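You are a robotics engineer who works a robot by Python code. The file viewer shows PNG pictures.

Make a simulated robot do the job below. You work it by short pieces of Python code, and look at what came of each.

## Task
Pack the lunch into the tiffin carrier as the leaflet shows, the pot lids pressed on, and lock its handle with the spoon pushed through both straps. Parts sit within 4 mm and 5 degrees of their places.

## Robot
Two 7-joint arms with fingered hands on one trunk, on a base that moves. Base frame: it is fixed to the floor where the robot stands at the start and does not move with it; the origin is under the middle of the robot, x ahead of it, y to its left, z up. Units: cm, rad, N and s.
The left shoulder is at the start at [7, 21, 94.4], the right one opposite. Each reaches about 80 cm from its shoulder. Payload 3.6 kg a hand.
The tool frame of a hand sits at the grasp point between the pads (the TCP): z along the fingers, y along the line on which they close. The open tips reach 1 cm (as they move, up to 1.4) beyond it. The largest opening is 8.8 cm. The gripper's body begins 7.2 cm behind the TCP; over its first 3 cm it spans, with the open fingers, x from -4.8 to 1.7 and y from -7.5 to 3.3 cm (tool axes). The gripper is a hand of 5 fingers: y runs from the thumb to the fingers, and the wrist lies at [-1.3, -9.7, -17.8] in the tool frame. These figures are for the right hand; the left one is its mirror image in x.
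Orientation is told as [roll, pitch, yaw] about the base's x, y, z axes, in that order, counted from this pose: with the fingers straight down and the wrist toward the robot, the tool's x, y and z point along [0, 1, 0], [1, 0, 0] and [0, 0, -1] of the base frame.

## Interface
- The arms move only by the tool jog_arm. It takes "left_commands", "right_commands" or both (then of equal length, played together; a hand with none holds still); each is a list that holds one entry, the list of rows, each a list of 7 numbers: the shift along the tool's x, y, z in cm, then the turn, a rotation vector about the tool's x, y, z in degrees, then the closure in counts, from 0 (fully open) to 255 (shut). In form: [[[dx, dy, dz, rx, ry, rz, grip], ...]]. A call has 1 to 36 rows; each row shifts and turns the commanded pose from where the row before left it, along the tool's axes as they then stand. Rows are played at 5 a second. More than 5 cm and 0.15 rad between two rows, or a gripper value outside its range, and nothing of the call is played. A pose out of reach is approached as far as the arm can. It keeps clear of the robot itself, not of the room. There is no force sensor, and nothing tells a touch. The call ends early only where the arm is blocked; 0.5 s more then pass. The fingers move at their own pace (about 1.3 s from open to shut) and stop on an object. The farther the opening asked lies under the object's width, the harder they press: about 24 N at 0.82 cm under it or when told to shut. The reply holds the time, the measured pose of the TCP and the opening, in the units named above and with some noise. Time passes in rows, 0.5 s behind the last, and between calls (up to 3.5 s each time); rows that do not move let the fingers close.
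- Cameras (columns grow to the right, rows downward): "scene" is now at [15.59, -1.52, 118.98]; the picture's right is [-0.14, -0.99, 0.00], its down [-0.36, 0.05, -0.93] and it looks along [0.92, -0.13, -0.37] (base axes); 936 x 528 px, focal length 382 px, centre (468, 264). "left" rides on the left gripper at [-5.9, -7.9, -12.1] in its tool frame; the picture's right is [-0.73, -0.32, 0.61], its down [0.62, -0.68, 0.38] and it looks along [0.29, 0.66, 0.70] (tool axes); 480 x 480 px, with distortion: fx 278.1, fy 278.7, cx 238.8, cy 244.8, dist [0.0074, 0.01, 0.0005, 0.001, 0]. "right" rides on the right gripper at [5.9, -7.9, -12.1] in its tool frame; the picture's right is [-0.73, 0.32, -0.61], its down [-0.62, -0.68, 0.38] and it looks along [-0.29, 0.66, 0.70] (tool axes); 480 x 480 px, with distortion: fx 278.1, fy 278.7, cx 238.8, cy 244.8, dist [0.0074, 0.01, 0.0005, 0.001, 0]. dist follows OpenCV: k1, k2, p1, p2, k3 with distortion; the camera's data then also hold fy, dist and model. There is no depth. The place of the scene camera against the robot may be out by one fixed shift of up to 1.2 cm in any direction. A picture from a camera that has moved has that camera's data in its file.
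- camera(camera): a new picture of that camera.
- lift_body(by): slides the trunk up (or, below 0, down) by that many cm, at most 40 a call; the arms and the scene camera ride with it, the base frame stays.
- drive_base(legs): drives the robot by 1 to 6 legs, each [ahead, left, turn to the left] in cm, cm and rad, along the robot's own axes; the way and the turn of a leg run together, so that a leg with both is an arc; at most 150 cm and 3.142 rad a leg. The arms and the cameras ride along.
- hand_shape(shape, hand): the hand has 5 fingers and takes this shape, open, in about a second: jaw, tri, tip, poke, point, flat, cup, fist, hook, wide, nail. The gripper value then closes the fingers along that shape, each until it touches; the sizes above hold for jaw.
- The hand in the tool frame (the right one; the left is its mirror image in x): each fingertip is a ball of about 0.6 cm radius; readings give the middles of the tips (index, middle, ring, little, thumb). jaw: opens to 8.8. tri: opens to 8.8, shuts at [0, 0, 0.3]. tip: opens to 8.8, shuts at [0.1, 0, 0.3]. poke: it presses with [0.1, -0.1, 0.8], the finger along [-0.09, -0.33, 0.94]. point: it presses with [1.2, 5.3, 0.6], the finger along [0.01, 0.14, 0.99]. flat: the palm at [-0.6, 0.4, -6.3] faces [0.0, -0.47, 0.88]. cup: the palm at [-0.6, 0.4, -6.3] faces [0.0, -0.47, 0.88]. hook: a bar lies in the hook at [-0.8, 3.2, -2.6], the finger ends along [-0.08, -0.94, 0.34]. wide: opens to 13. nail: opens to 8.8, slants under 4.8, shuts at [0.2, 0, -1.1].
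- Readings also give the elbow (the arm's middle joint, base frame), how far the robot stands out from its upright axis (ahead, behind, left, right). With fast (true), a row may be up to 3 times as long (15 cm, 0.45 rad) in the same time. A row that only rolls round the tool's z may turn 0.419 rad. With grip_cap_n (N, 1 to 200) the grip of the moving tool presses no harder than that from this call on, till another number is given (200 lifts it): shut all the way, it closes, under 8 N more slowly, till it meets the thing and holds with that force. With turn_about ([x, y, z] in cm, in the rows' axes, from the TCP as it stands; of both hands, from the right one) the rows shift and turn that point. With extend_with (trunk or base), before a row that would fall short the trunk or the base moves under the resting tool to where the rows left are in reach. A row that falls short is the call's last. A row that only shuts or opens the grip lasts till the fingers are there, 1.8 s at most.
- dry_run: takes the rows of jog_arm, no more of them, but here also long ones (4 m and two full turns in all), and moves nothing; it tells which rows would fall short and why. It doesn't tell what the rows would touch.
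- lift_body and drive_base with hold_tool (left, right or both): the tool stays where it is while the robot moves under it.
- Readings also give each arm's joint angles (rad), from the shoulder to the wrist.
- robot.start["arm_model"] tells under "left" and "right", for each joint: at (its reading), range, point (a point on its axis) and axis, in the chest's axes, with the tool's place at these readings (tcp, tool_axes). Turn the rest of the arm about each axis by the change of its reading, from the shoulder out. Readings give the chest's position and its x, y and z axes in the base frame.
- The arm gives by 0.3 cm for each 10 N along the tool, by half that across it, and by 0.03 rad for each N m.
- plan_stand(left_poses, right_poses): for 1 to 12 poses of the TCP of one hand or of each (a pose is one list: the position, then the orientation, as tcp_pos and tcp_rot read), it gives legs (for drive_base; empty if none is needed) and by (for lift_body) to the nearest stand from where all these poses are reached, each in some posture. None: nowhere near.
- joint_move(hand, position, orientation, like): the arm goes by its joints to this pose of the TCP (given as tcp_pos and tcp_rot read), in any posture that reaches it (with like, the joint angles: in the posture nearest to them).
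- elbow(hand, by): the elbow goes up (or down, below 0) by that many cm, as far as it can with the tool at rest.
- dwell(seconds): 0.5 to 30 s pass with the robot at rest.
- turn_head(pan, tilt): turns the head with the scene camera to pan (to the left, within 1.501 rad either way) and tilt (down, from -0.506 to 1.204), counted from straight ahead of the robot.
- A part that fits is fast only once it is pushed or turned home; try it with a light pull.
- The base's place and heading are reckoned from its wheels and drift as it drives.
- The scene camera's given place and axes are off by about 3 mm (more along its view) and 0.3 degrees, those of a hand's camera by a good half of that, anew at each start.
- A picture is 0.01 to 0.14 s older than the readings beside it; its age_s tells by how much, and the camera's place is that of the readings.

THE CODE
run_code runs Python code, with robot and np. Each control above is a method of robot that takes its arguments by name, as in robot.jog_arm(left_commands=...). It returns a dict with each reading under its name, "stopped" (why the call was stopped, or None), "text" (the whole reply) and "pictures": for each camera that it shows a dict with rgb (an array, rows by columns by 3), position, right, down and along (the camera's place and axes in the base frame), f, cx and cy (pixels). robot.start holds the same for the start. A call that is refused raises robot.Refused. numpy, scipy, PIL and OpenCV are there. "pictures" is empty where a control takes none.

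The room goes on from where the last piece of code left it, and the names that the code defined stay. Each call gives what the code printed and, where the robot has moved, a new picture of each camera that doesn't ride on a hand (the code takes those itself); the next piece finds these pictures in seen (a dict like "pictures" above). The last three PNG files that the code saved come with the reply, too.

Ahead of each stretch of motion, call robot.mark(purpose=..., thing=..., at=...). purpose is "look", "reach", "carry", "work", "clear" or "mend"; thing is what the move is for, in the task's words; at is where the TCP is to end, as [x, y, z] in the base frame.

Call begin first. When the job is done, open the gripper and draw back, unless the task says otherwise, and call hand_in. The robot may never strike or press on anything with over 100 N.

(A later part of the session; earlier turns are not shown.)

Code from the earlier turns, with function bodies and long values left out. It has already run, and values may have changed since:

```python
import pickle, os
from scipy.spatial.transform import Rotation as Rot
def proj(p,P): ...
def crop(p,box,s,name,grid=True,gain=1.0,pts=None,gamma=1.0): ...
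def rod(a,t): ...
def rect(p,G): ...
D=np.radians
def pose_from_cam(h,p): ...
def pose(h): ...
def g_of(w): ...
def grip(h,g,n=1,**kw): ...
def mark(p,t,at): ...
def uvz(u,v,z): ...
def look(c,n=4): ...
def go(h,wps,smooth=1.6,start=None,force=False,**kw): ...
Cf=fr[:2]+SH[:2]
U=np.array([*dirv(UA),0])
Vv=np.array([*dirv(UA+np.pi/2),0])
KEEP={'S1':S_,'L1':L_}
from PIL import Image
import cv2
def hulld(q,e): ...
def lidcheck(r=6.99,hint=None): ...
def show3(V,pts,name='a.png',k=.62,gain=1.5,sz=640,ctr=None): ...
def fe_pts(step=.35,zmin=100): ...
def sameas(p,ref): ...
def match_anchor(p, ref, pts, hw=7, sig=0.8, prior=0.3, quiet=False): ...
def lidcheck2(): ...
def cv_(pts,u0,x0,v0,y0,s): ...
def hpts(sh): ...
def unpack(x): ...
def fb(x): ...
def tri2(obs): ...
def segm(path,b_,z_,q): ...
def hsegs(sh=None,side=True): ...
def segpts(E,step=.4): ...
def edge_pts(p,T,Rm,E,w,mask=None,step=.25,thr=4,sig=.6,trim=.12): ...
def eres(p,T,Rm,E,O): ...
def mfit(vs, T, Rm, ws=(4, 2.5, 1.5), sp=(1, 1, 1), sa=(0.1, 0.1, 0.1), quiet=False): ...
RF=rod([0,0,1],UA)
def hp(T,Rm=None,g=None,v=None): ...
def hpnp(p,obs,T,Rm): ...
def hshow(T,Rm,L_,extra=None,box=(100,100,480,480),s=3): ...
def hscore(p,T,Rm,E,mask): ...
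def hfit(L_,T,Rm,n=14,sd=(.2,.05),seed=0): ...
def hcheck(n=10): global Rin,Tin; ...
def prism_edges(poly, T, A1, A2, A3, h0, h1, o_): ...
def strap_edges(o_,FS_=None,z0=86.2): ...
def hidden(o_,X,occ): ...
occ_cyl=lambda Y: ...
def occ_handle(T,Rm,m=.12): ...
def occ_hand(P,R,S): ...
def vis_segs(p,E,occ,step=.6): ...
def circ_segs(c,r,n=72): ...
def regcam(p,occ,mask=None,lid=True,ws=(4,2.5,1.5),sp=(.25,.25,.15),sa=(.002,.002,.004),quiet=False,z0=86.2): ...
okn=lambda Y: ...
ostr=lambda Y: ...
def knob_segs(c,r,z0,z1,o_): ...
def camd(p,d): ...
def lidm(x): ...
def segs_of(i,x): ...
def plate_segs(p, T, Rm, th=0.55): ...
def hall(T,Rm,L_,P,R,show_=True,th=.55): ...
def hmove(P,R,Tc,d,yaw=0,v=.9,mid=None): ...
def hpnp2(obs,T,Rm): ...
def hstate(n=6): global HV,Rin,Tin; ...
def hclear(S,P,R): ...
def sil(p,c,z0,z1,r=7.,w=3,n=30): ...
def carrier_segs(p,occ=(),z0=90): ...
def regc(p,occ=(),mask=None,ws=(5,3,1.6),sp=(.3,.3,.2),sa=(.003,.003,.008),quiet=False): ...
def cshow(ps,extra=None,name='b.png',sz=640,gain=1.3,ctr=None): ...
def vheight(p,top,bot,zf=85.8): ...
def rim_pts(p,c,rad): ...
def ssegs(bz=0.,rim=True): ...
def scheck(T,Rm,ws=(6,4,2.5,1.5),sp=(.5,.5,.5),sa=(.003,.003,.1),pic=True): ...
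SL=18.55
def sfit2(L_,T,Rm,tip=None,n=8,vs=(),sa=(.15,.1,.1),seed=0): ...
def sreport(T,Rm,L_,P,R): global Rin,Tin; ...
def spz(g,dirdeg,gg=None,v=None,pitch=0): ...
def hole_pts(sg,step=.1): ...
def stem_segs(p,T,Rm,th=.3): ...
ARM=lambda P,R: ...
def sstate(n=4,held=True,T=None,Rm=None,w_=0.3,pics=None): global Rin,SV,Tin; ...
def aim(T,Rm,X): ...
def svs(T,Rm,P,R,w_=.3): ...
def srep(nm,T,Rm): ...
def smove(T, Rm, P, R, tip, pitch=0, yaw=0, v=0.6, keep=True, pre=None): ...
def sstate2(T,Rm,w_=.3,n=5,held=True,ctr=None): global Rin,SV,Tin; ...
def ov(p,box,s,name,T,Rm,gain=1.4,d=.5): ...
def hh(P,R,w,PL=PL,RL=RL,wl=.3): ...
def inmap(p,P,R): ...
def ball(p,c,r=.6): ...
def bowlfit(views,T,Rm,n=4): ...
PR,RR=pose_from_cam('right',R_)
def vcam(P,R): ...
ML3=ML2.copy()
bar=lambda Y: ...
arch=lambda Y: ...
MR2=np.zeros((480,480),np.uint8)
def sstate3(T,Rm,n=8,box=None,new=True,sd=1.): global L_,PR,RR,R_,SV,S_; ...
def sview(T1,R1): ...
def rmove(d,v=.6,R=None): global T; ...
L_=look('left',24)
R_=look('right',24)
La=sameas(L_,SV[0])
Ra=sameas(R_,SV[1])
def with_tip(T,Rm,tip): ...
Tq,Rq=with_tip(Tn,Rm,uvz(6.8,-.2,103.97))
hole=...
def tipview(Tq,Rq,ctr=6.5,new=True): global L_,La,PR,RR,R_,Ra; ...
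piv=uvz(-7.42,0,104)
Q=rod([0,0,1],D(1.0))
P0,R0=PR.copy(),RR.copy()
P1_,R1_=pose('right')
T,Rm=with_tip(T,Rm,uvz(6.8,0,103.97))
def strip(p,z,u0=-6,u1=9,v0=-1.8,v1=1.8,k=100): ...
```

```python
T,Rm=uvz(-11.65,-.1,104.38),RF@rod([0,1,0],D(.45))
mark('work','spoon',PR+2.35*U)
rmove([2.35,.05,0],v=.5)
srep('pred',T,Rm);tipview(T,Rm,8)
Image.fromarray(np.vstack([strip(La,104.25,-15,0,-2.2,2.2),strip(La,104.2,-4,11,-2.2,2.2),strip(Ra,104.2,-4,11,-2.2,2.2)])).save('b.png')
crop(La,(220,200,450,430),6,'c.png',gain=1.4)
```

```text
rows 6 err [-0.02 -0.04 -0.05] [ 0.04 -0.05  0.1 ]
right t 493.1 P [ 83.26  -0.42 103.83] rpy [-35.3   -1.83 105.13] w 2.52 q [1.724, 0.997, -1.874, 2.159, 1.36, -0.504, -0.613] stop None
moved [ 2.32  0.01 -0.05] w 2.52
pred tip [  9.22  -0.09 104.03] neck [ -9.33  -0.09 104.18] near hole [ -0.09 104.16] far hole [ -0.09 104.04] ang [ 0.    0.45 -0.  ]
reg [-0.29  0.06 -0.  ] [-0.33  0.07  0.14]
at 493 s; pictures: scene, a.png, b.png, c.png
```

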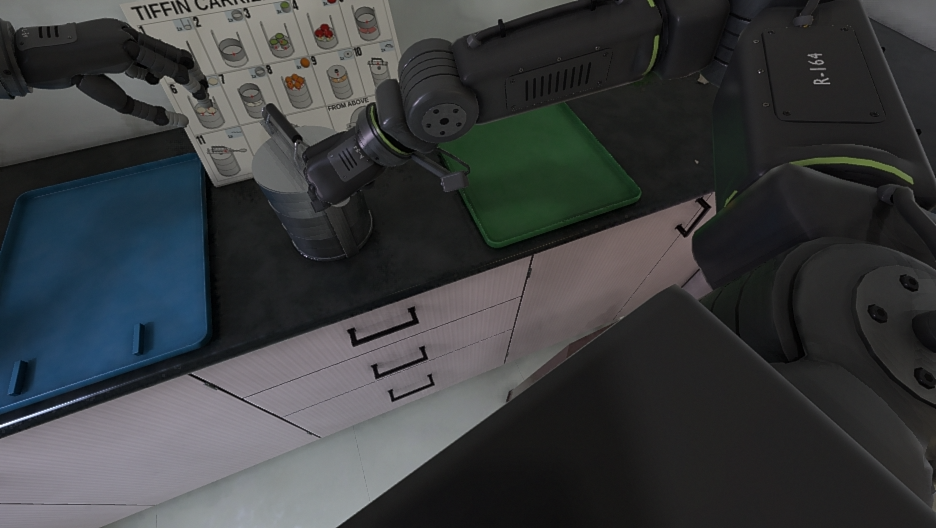

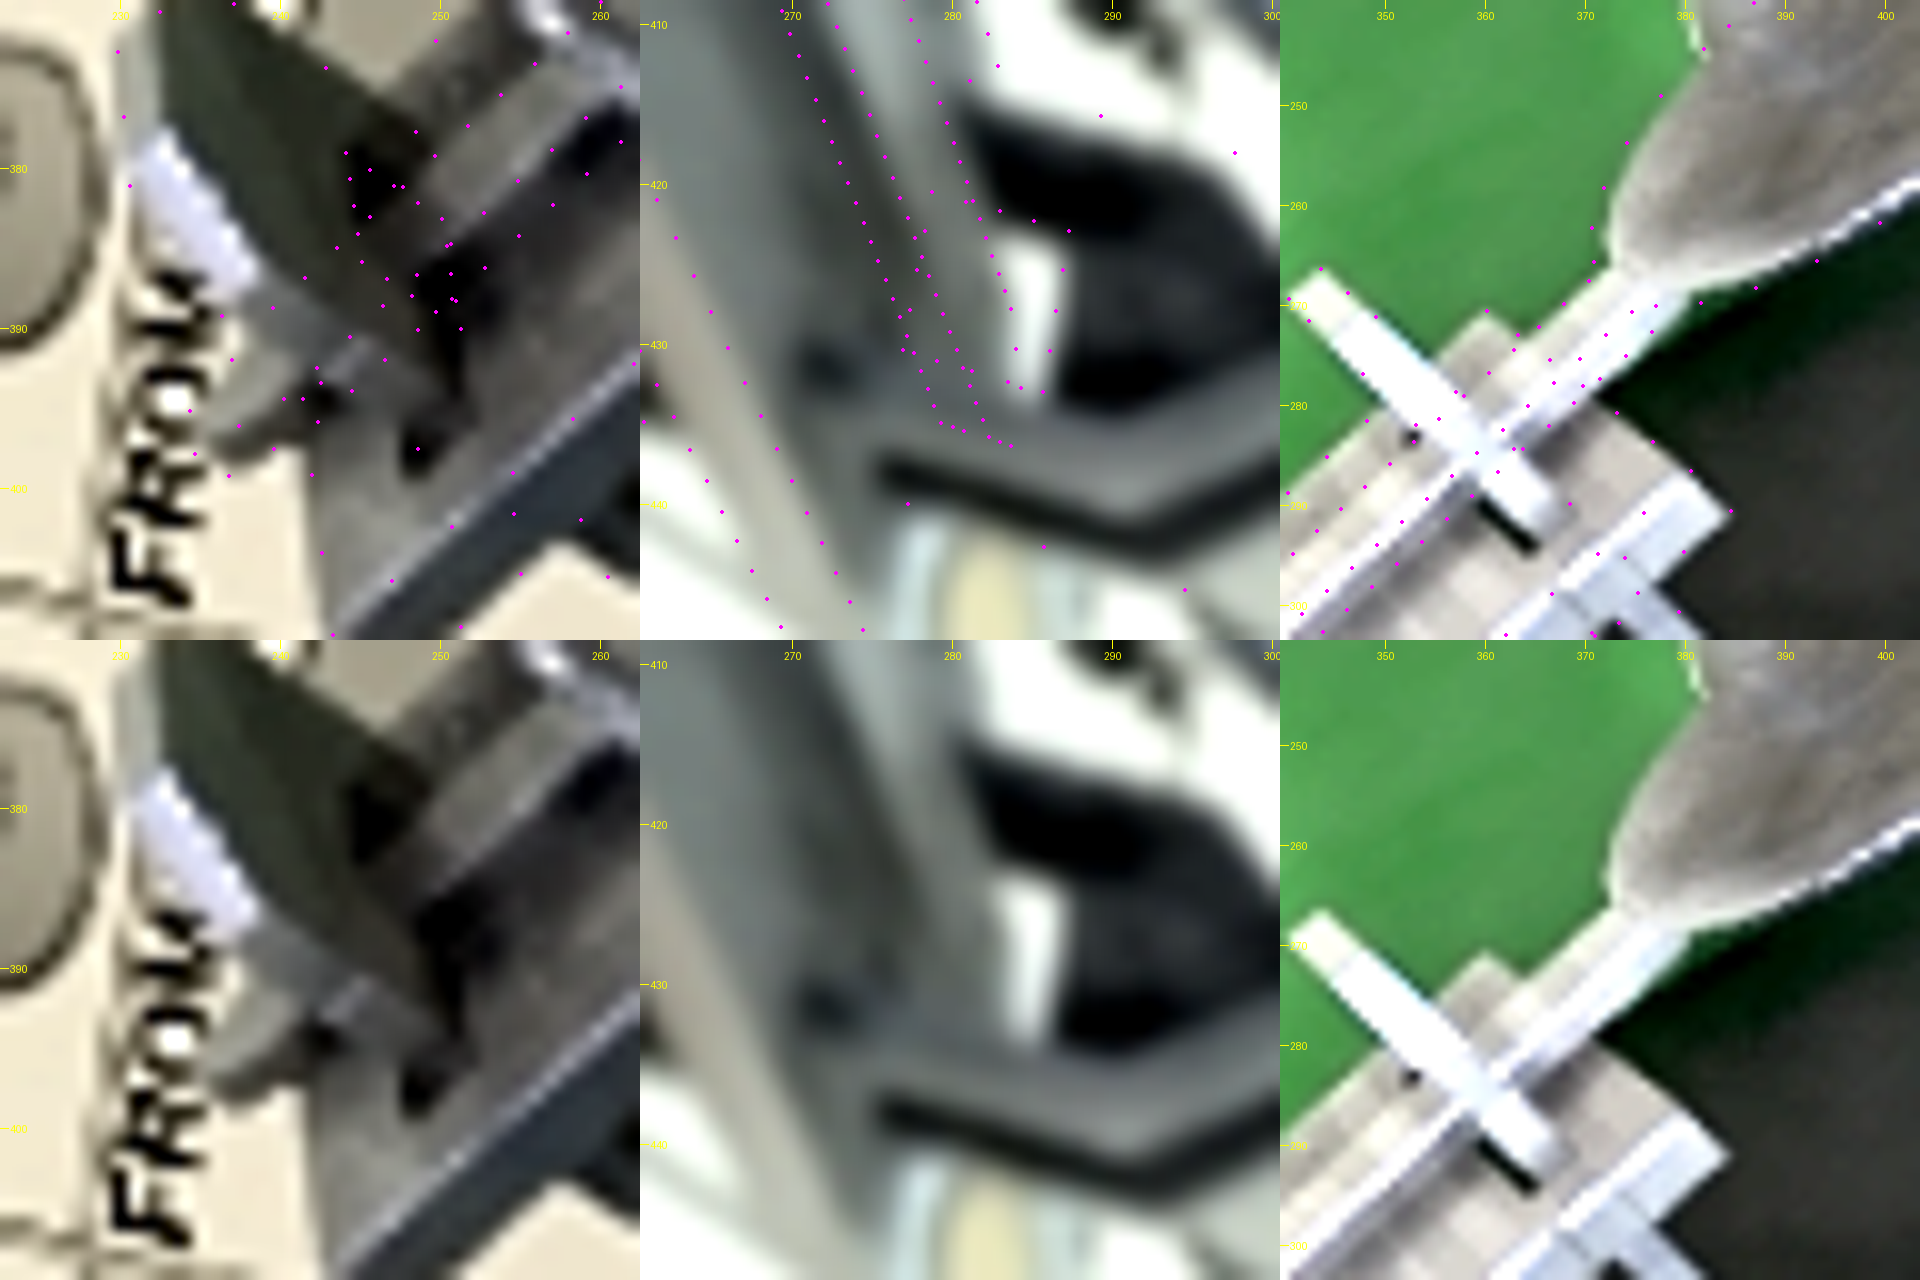

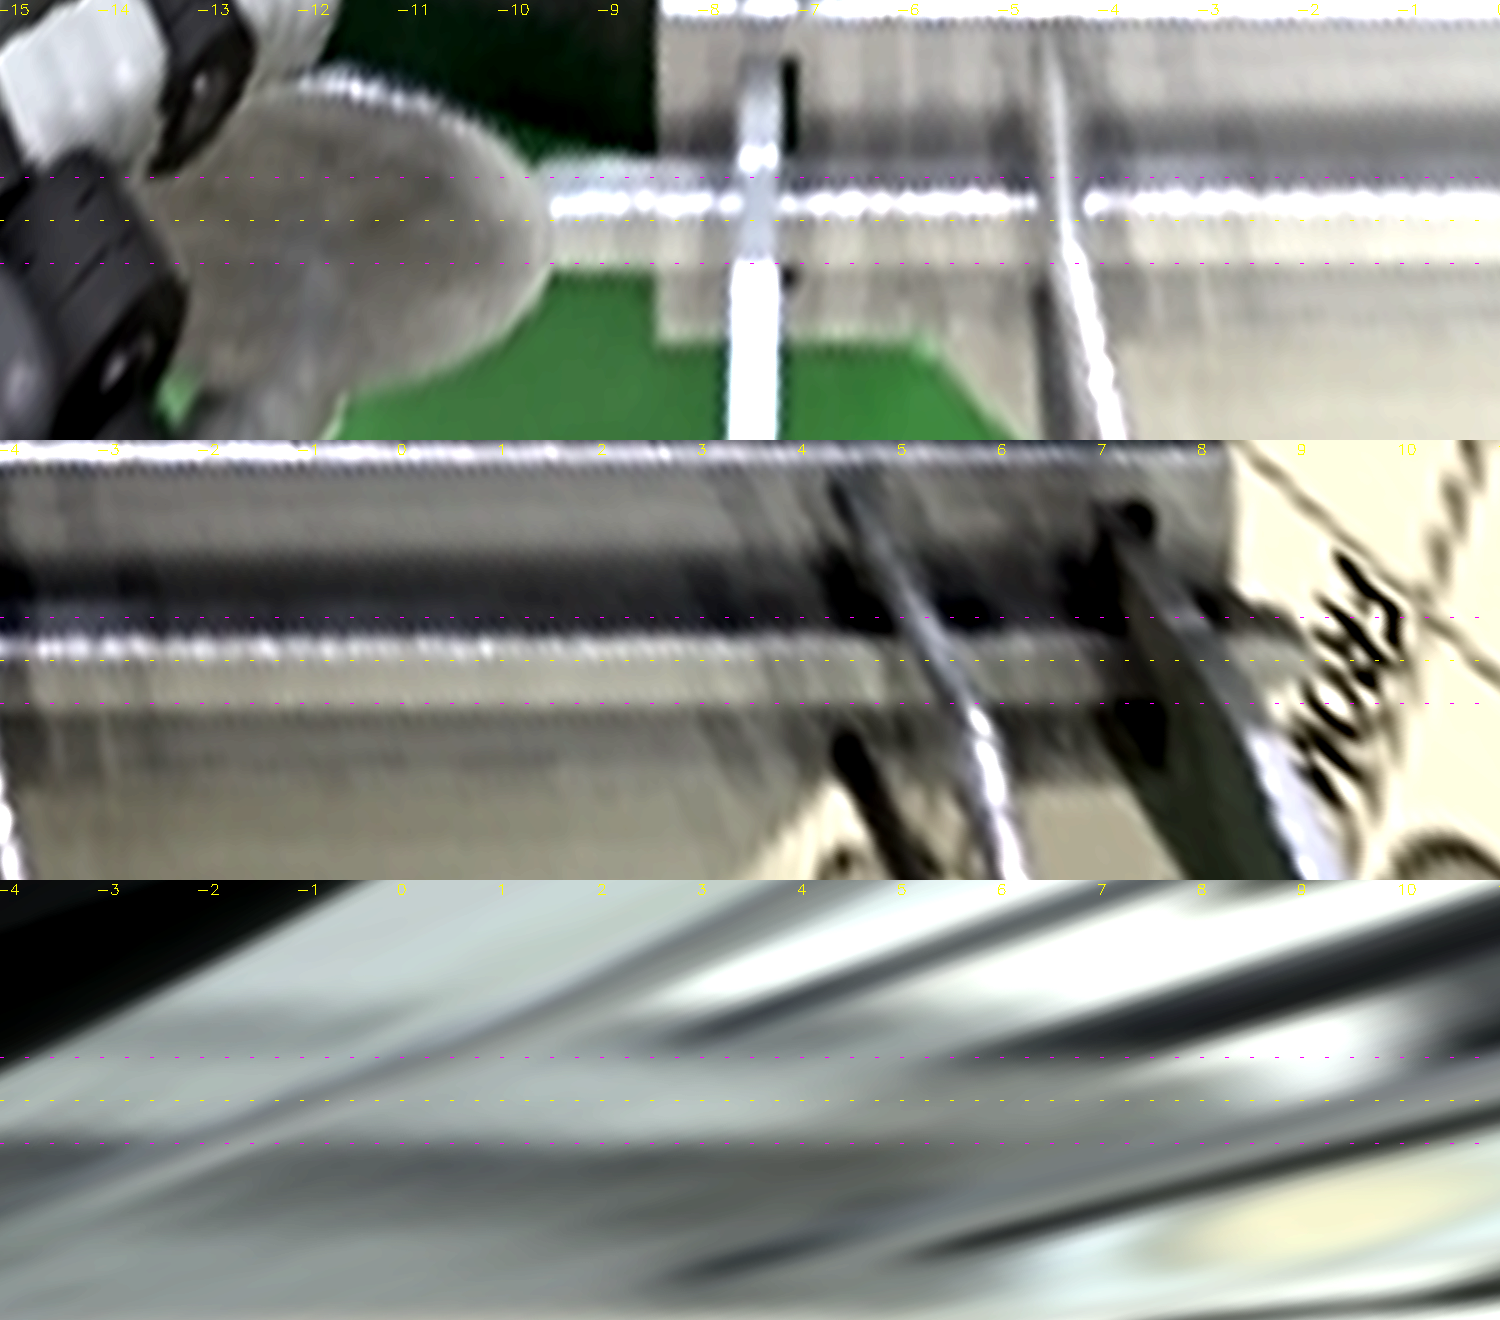

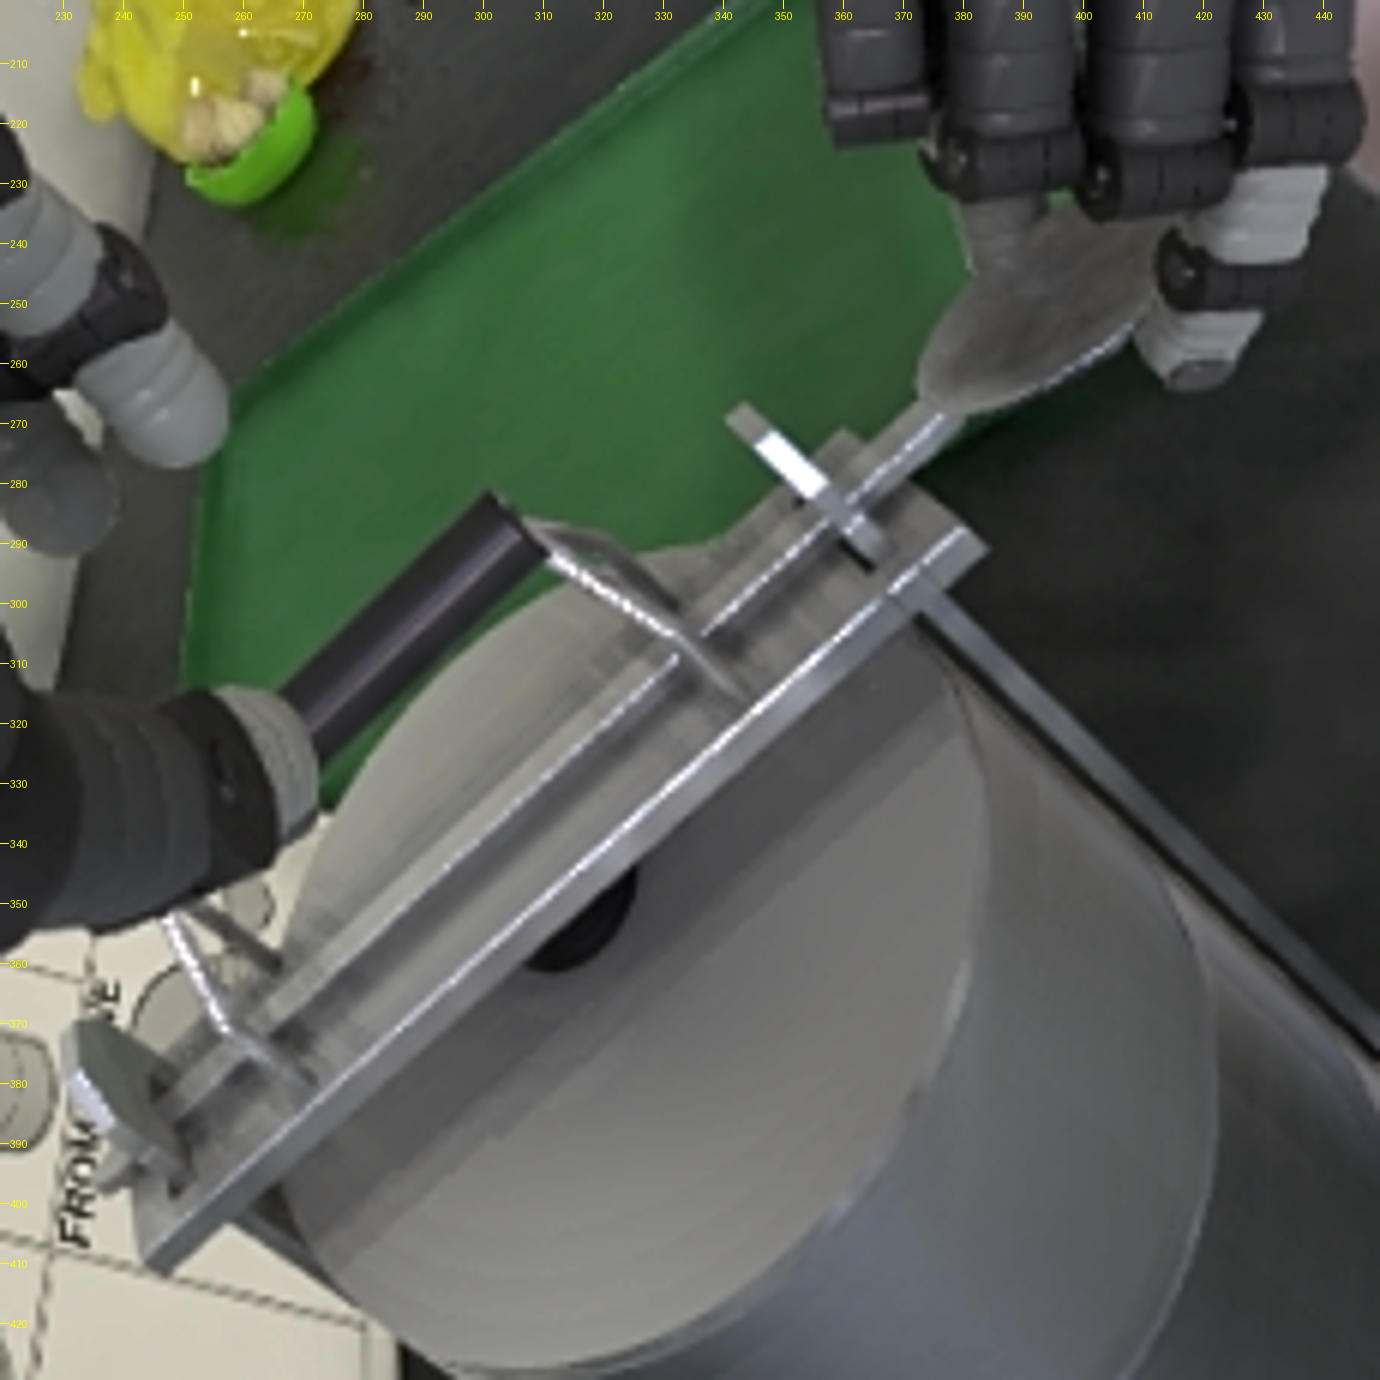

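```python
crop(KEEP['S14'],(100,0,460,260),4,'a.png');crop(KEEP['S3'],(400,50,720,290),4,'b.png');os.remove('c.png')
```

```text
at 493 s; pictures: a.png, b.png
```

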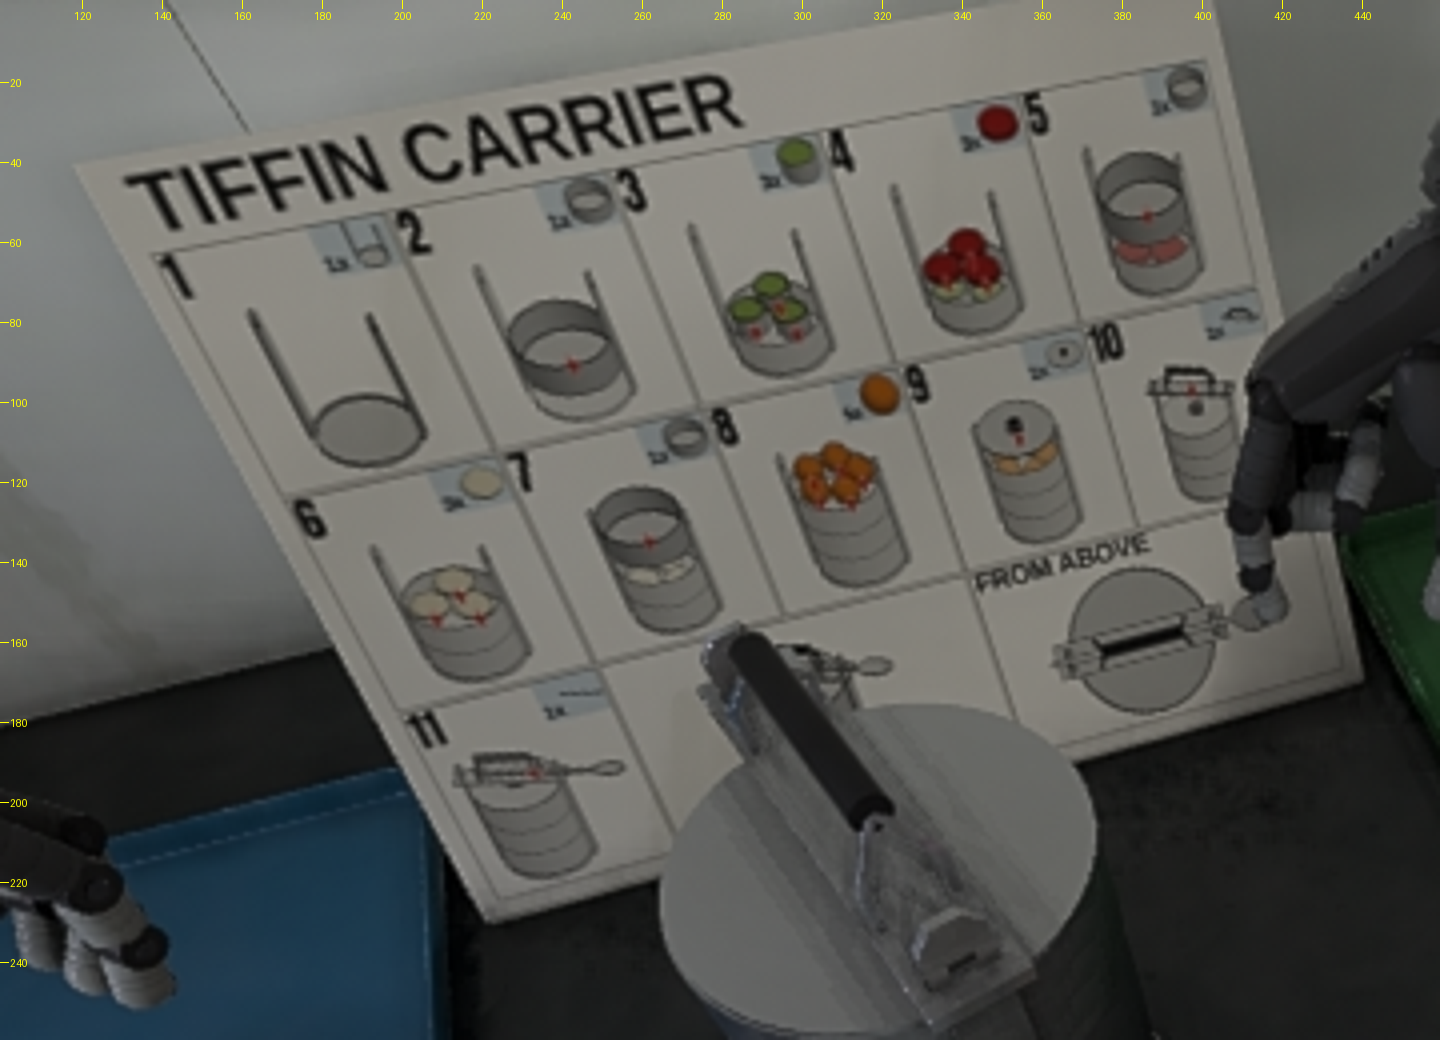

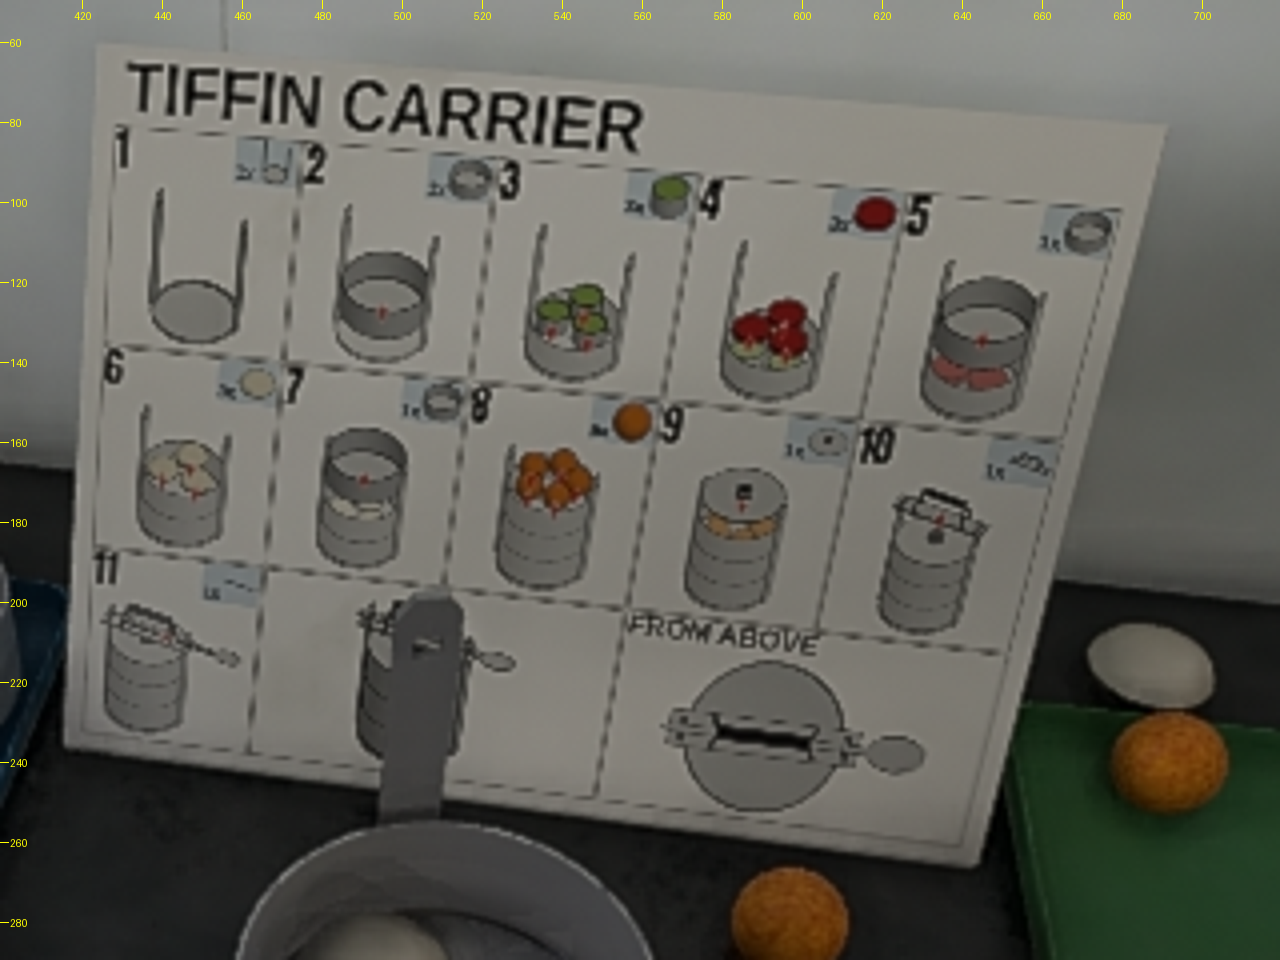

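```python
p=KEEP['S3'];cs=[(400+97/4-.5,50+44/4-.5),(400+1167/4-.5,50+126/4-.5),(400+978/4-.5,50+864/4-.5),(400+65/4-.5,50+746/4-.5)]
def rayd(p,uv):
    d=(uv[0]-p['cx'])/p['f']*p['right']+(uv[1]-p['cy'])/p['f']*p['down']+p['along'];return d/np.linalg.norm(d)
o=p['position'];ds=[rayd(p,c) for c in cs]
BR=o+ds[2]*(85.5-o[2])/ds[2][2];BL=o+ds[3]*(85.5-o[2])/ds[3][2];ex=(BR-BL)/np.linalg.norm(BR-BL)
TL=o+ds[0]*((BL-o)@ex)/(ds[0]@ex);TR=o+ds[1]*((BR-o)@ex)/(ds[1]@ex);print(BL,BR,TL,TR,np.linalg.norm(BR-BL),np.linalg.norm(TL-BL),np.linalg.norm(TR-BR))
ey=(TL-BL+TR-BR);ey/=np.linalg.norm(ey);Wd=np.linalg.norm(BR-BL)
k=70;xs=np.arange(Wd-20,Wd,1/k);ys=np.arange(8.5,3.5,-1/k);G=BL+xs[None,:,None]*ex+ys[:,None,None]*ey
ims=[]
for nm in('S1','S2','S3','S4','S5','S15','R9','R14'):
    im,_=rect(KEEP[nm],G);im=im.mean(2);lo,hi=np.percentile(im,1),np.percentile(im,90);im=np.clip((im-lo)/(hi-lo)*240,0,255).astype(np.uint8).copy();cv2.putText(im,nm,(5,25),0,.9,0,2);ims.append(im)
Image.fromarray(np.vstack(ims[:4])).save('a.png');Image.fromarray(np.vstack(ims[4:])).save('b.png');LF=ims
```

```text
[115.2   20.73  85.5 ] [112.95 -21.32  85.5 ] [130.12  19.93 111.6 ] [128.01 -22.12 111.51] 42.10495879292873 30.07797465559155 30.063242902739415
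at 493 s; pictures: a.png, b.png
```

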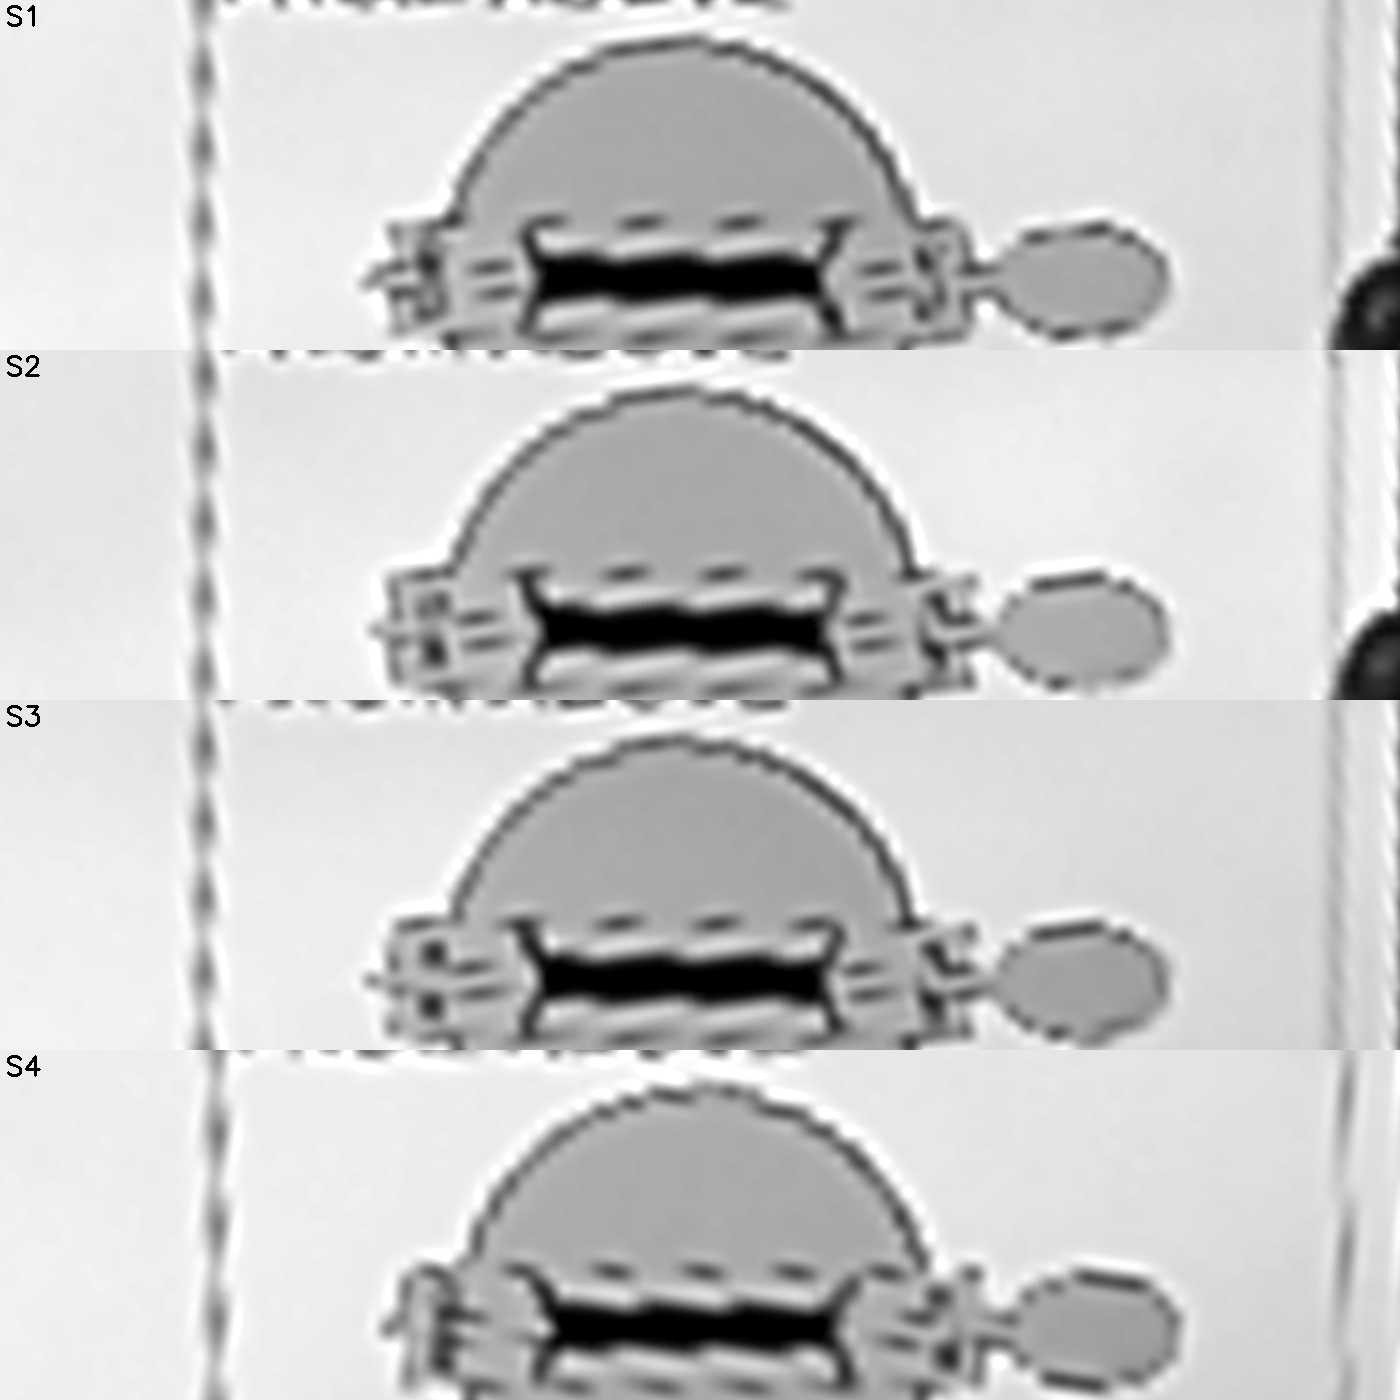

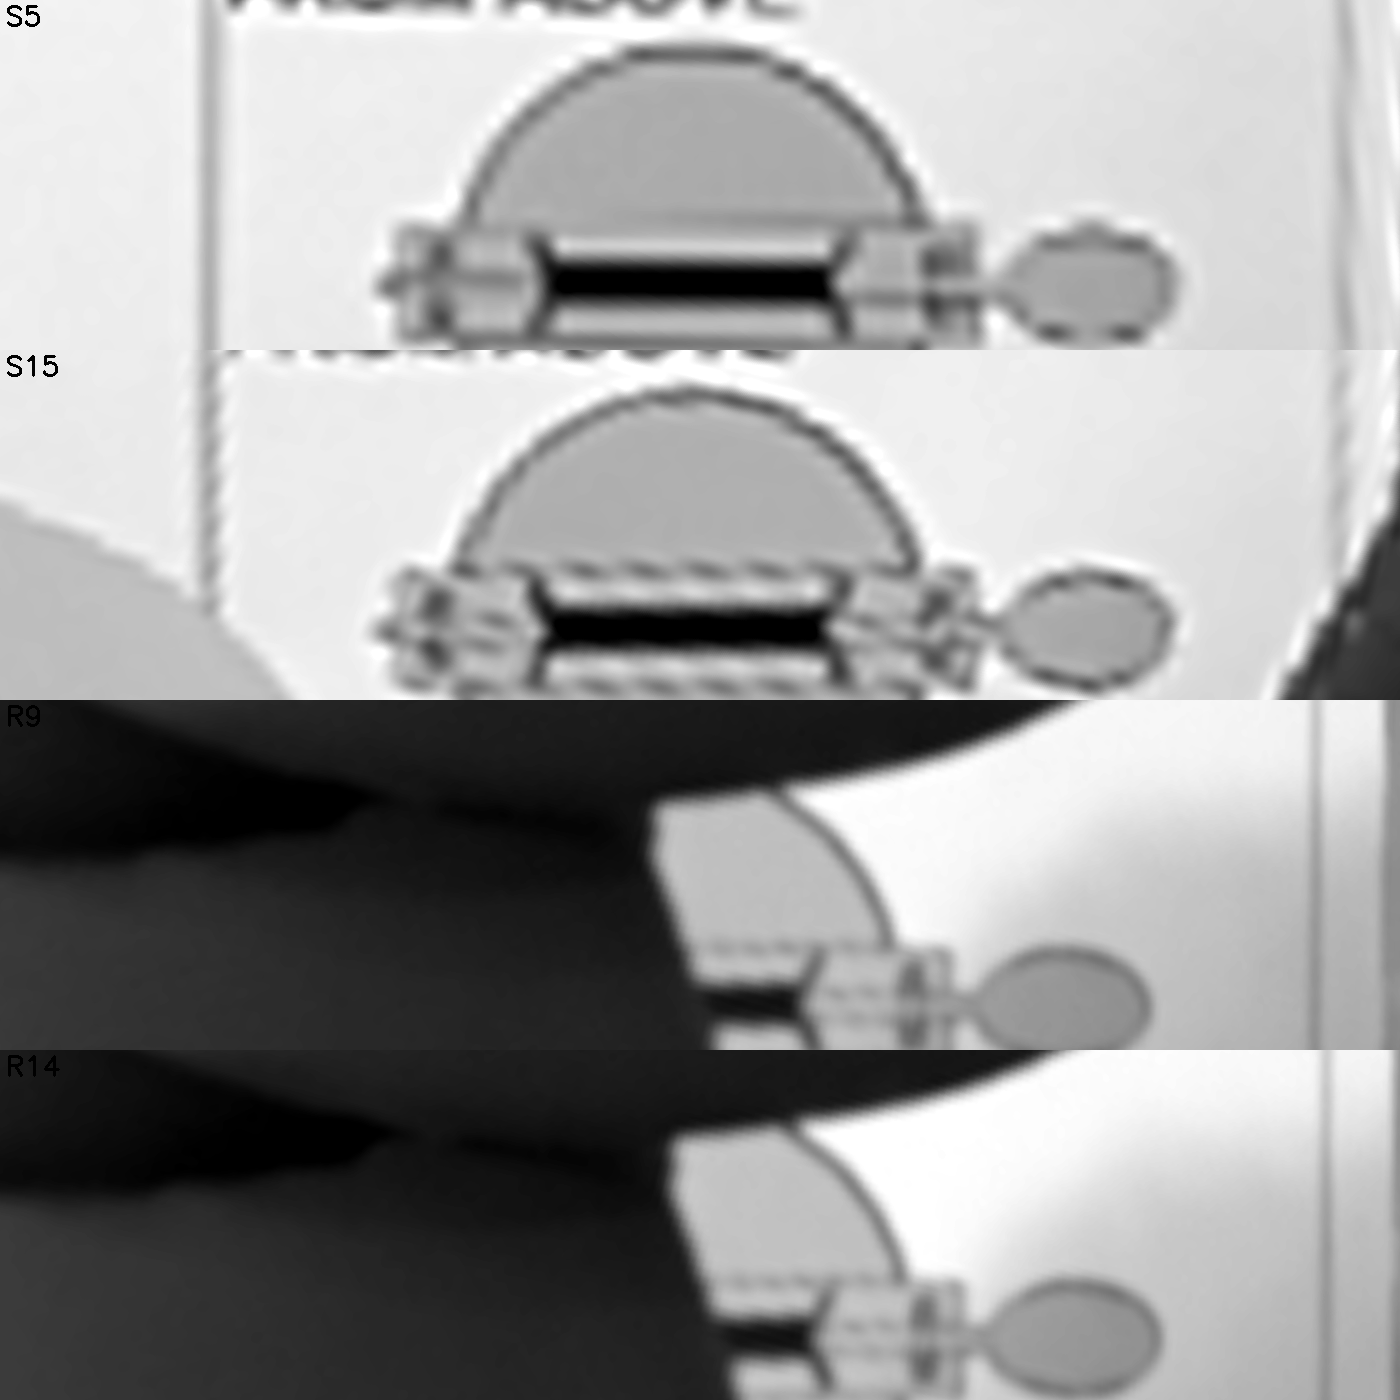

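```python
T=uvz(-9.55,-.08,104.28);Rm=RF@rod([0,1,0],D(.2))
mark('work','spoon',PR+.27*U)
rmove([.27,.05,-.08],v=.5)
srep('pred',T,Rm);tipview(T,Rm,8)
Image.fromarray(np.vstack([strip(La,104.2,-15,0,-2.2,2.2),strip(La,104.15,-4,11,-2.2,2.2)])).save('b.png')
```

```text
rows 2 err [0.16 0.1  0.07] [ 0.04  0.03 -0.13]
right t 493.8 P [ 83.67  -0.21 103.82] rpy [-35.28  -1.88 104.99] w 2.52 q [1.723, 0.99, -1.873, 2.149, 1.365, -0.501, -0.618] stop None
moved [ 0.45  0.11 -0.01] w 2.52
pred tip [  9.45   0.03 104.06] neck [ -9.1    0.03 104.12] near hole [  0.03 104.12] far hole [  0.03 104.06] ang [-0.   0.2  0. ]
reg [-0.28  0.05 -0.01] [-0.2   0.15  0.15]
at 494 s; pictures: scene, a.png, b.png
```

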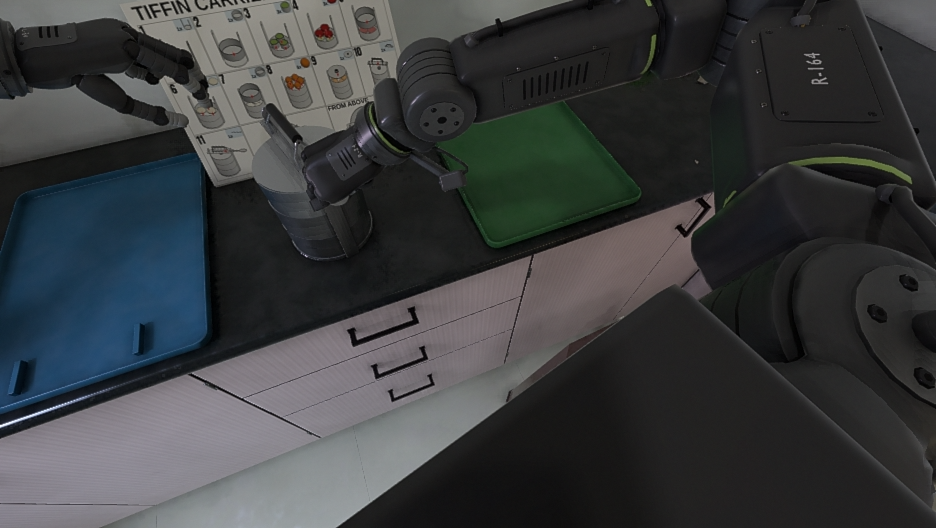

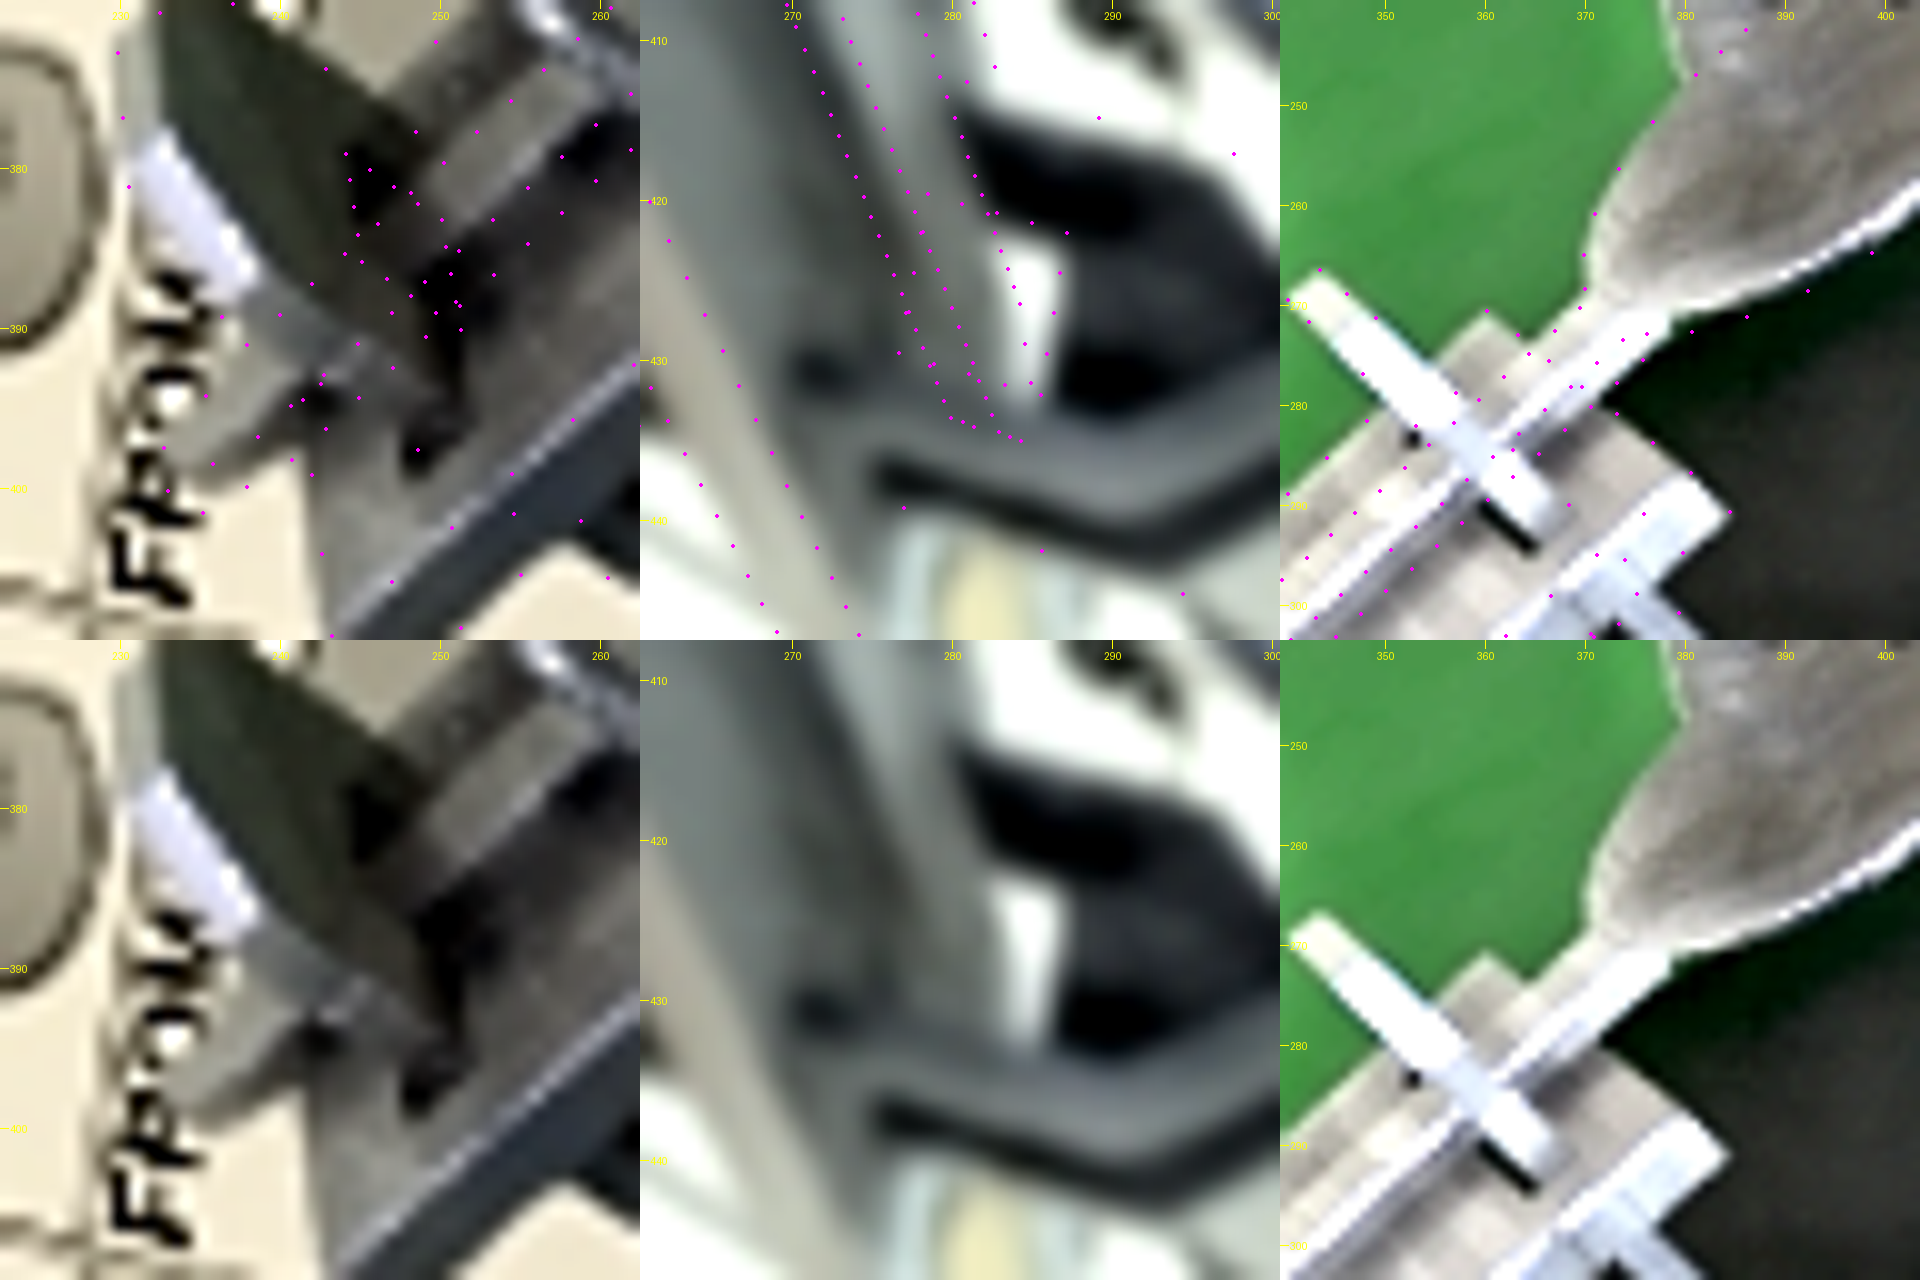

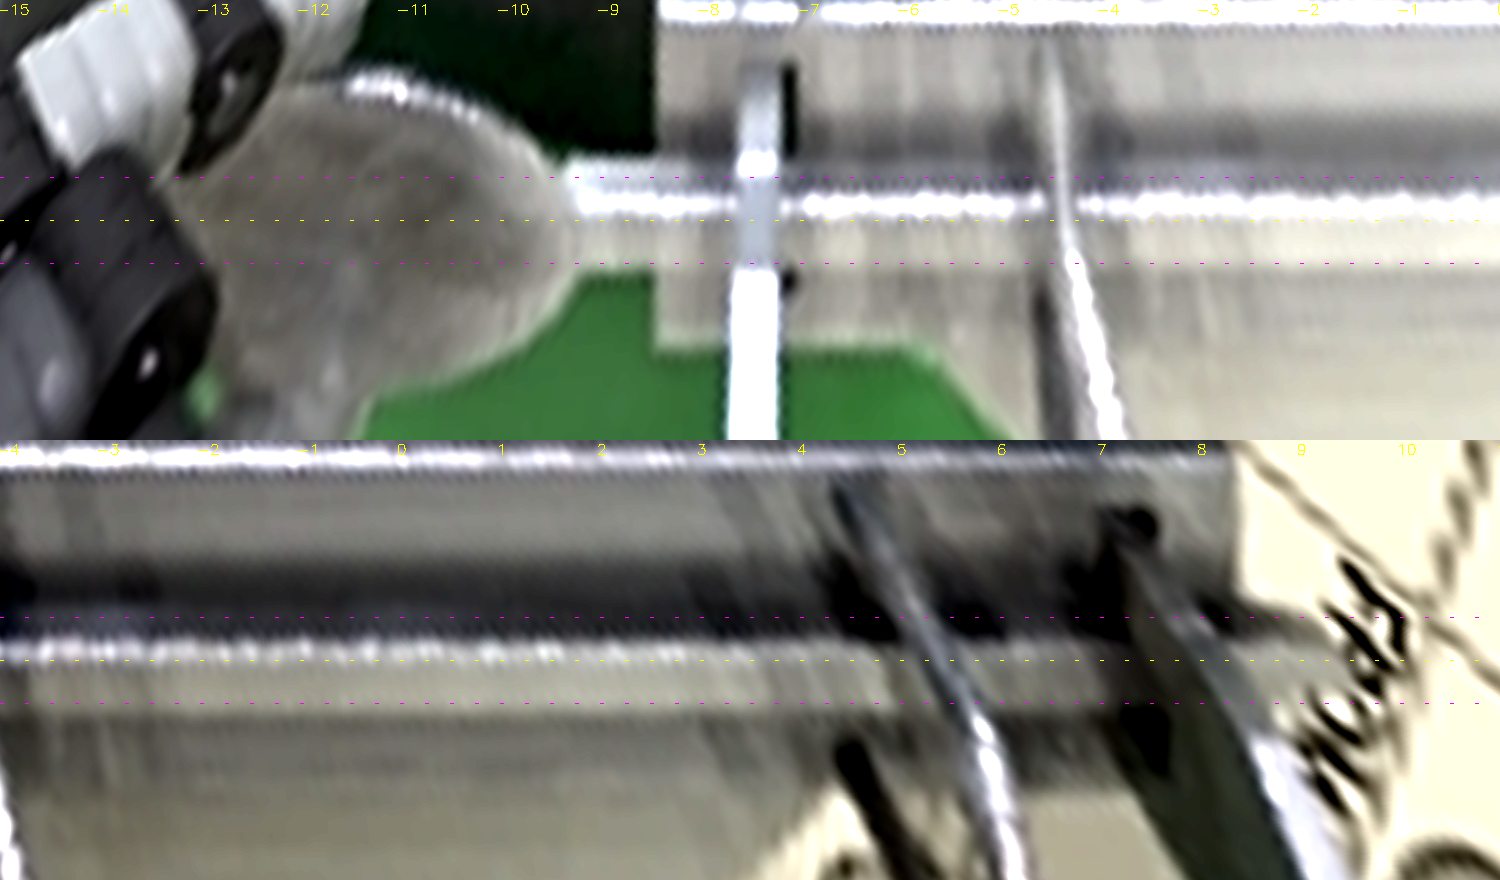

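```python
mark('clear','spoon',PR)
grip('right',g_of(5.4))
T=uvz(-9.25,-.03,104.2);tipview(T,Rm,8)
Image.fromarray(np.vstack([strip(La,104.15,-15,0,-2.2,2.2),strip(La,104.15,-4,11,-2.2,2.2)])).save('b.png')
crop(Ra,(150,230,350,480),4,'c.png',gain=1.6)
```

```text
w 5.27 [[0.06, 3.18, 0.34], [-0.7, -0.44, -3.93], [-2.08, -0.57, -4.56], [-2.98, -0.77, -5.19], [-0.02, -3.33, 0.33]] None
reg [-0.28  0.07  0.  ] [-0.2   0.15  0.17]
at 495 s; pictures: scene, a.png, b.png, c.png
```

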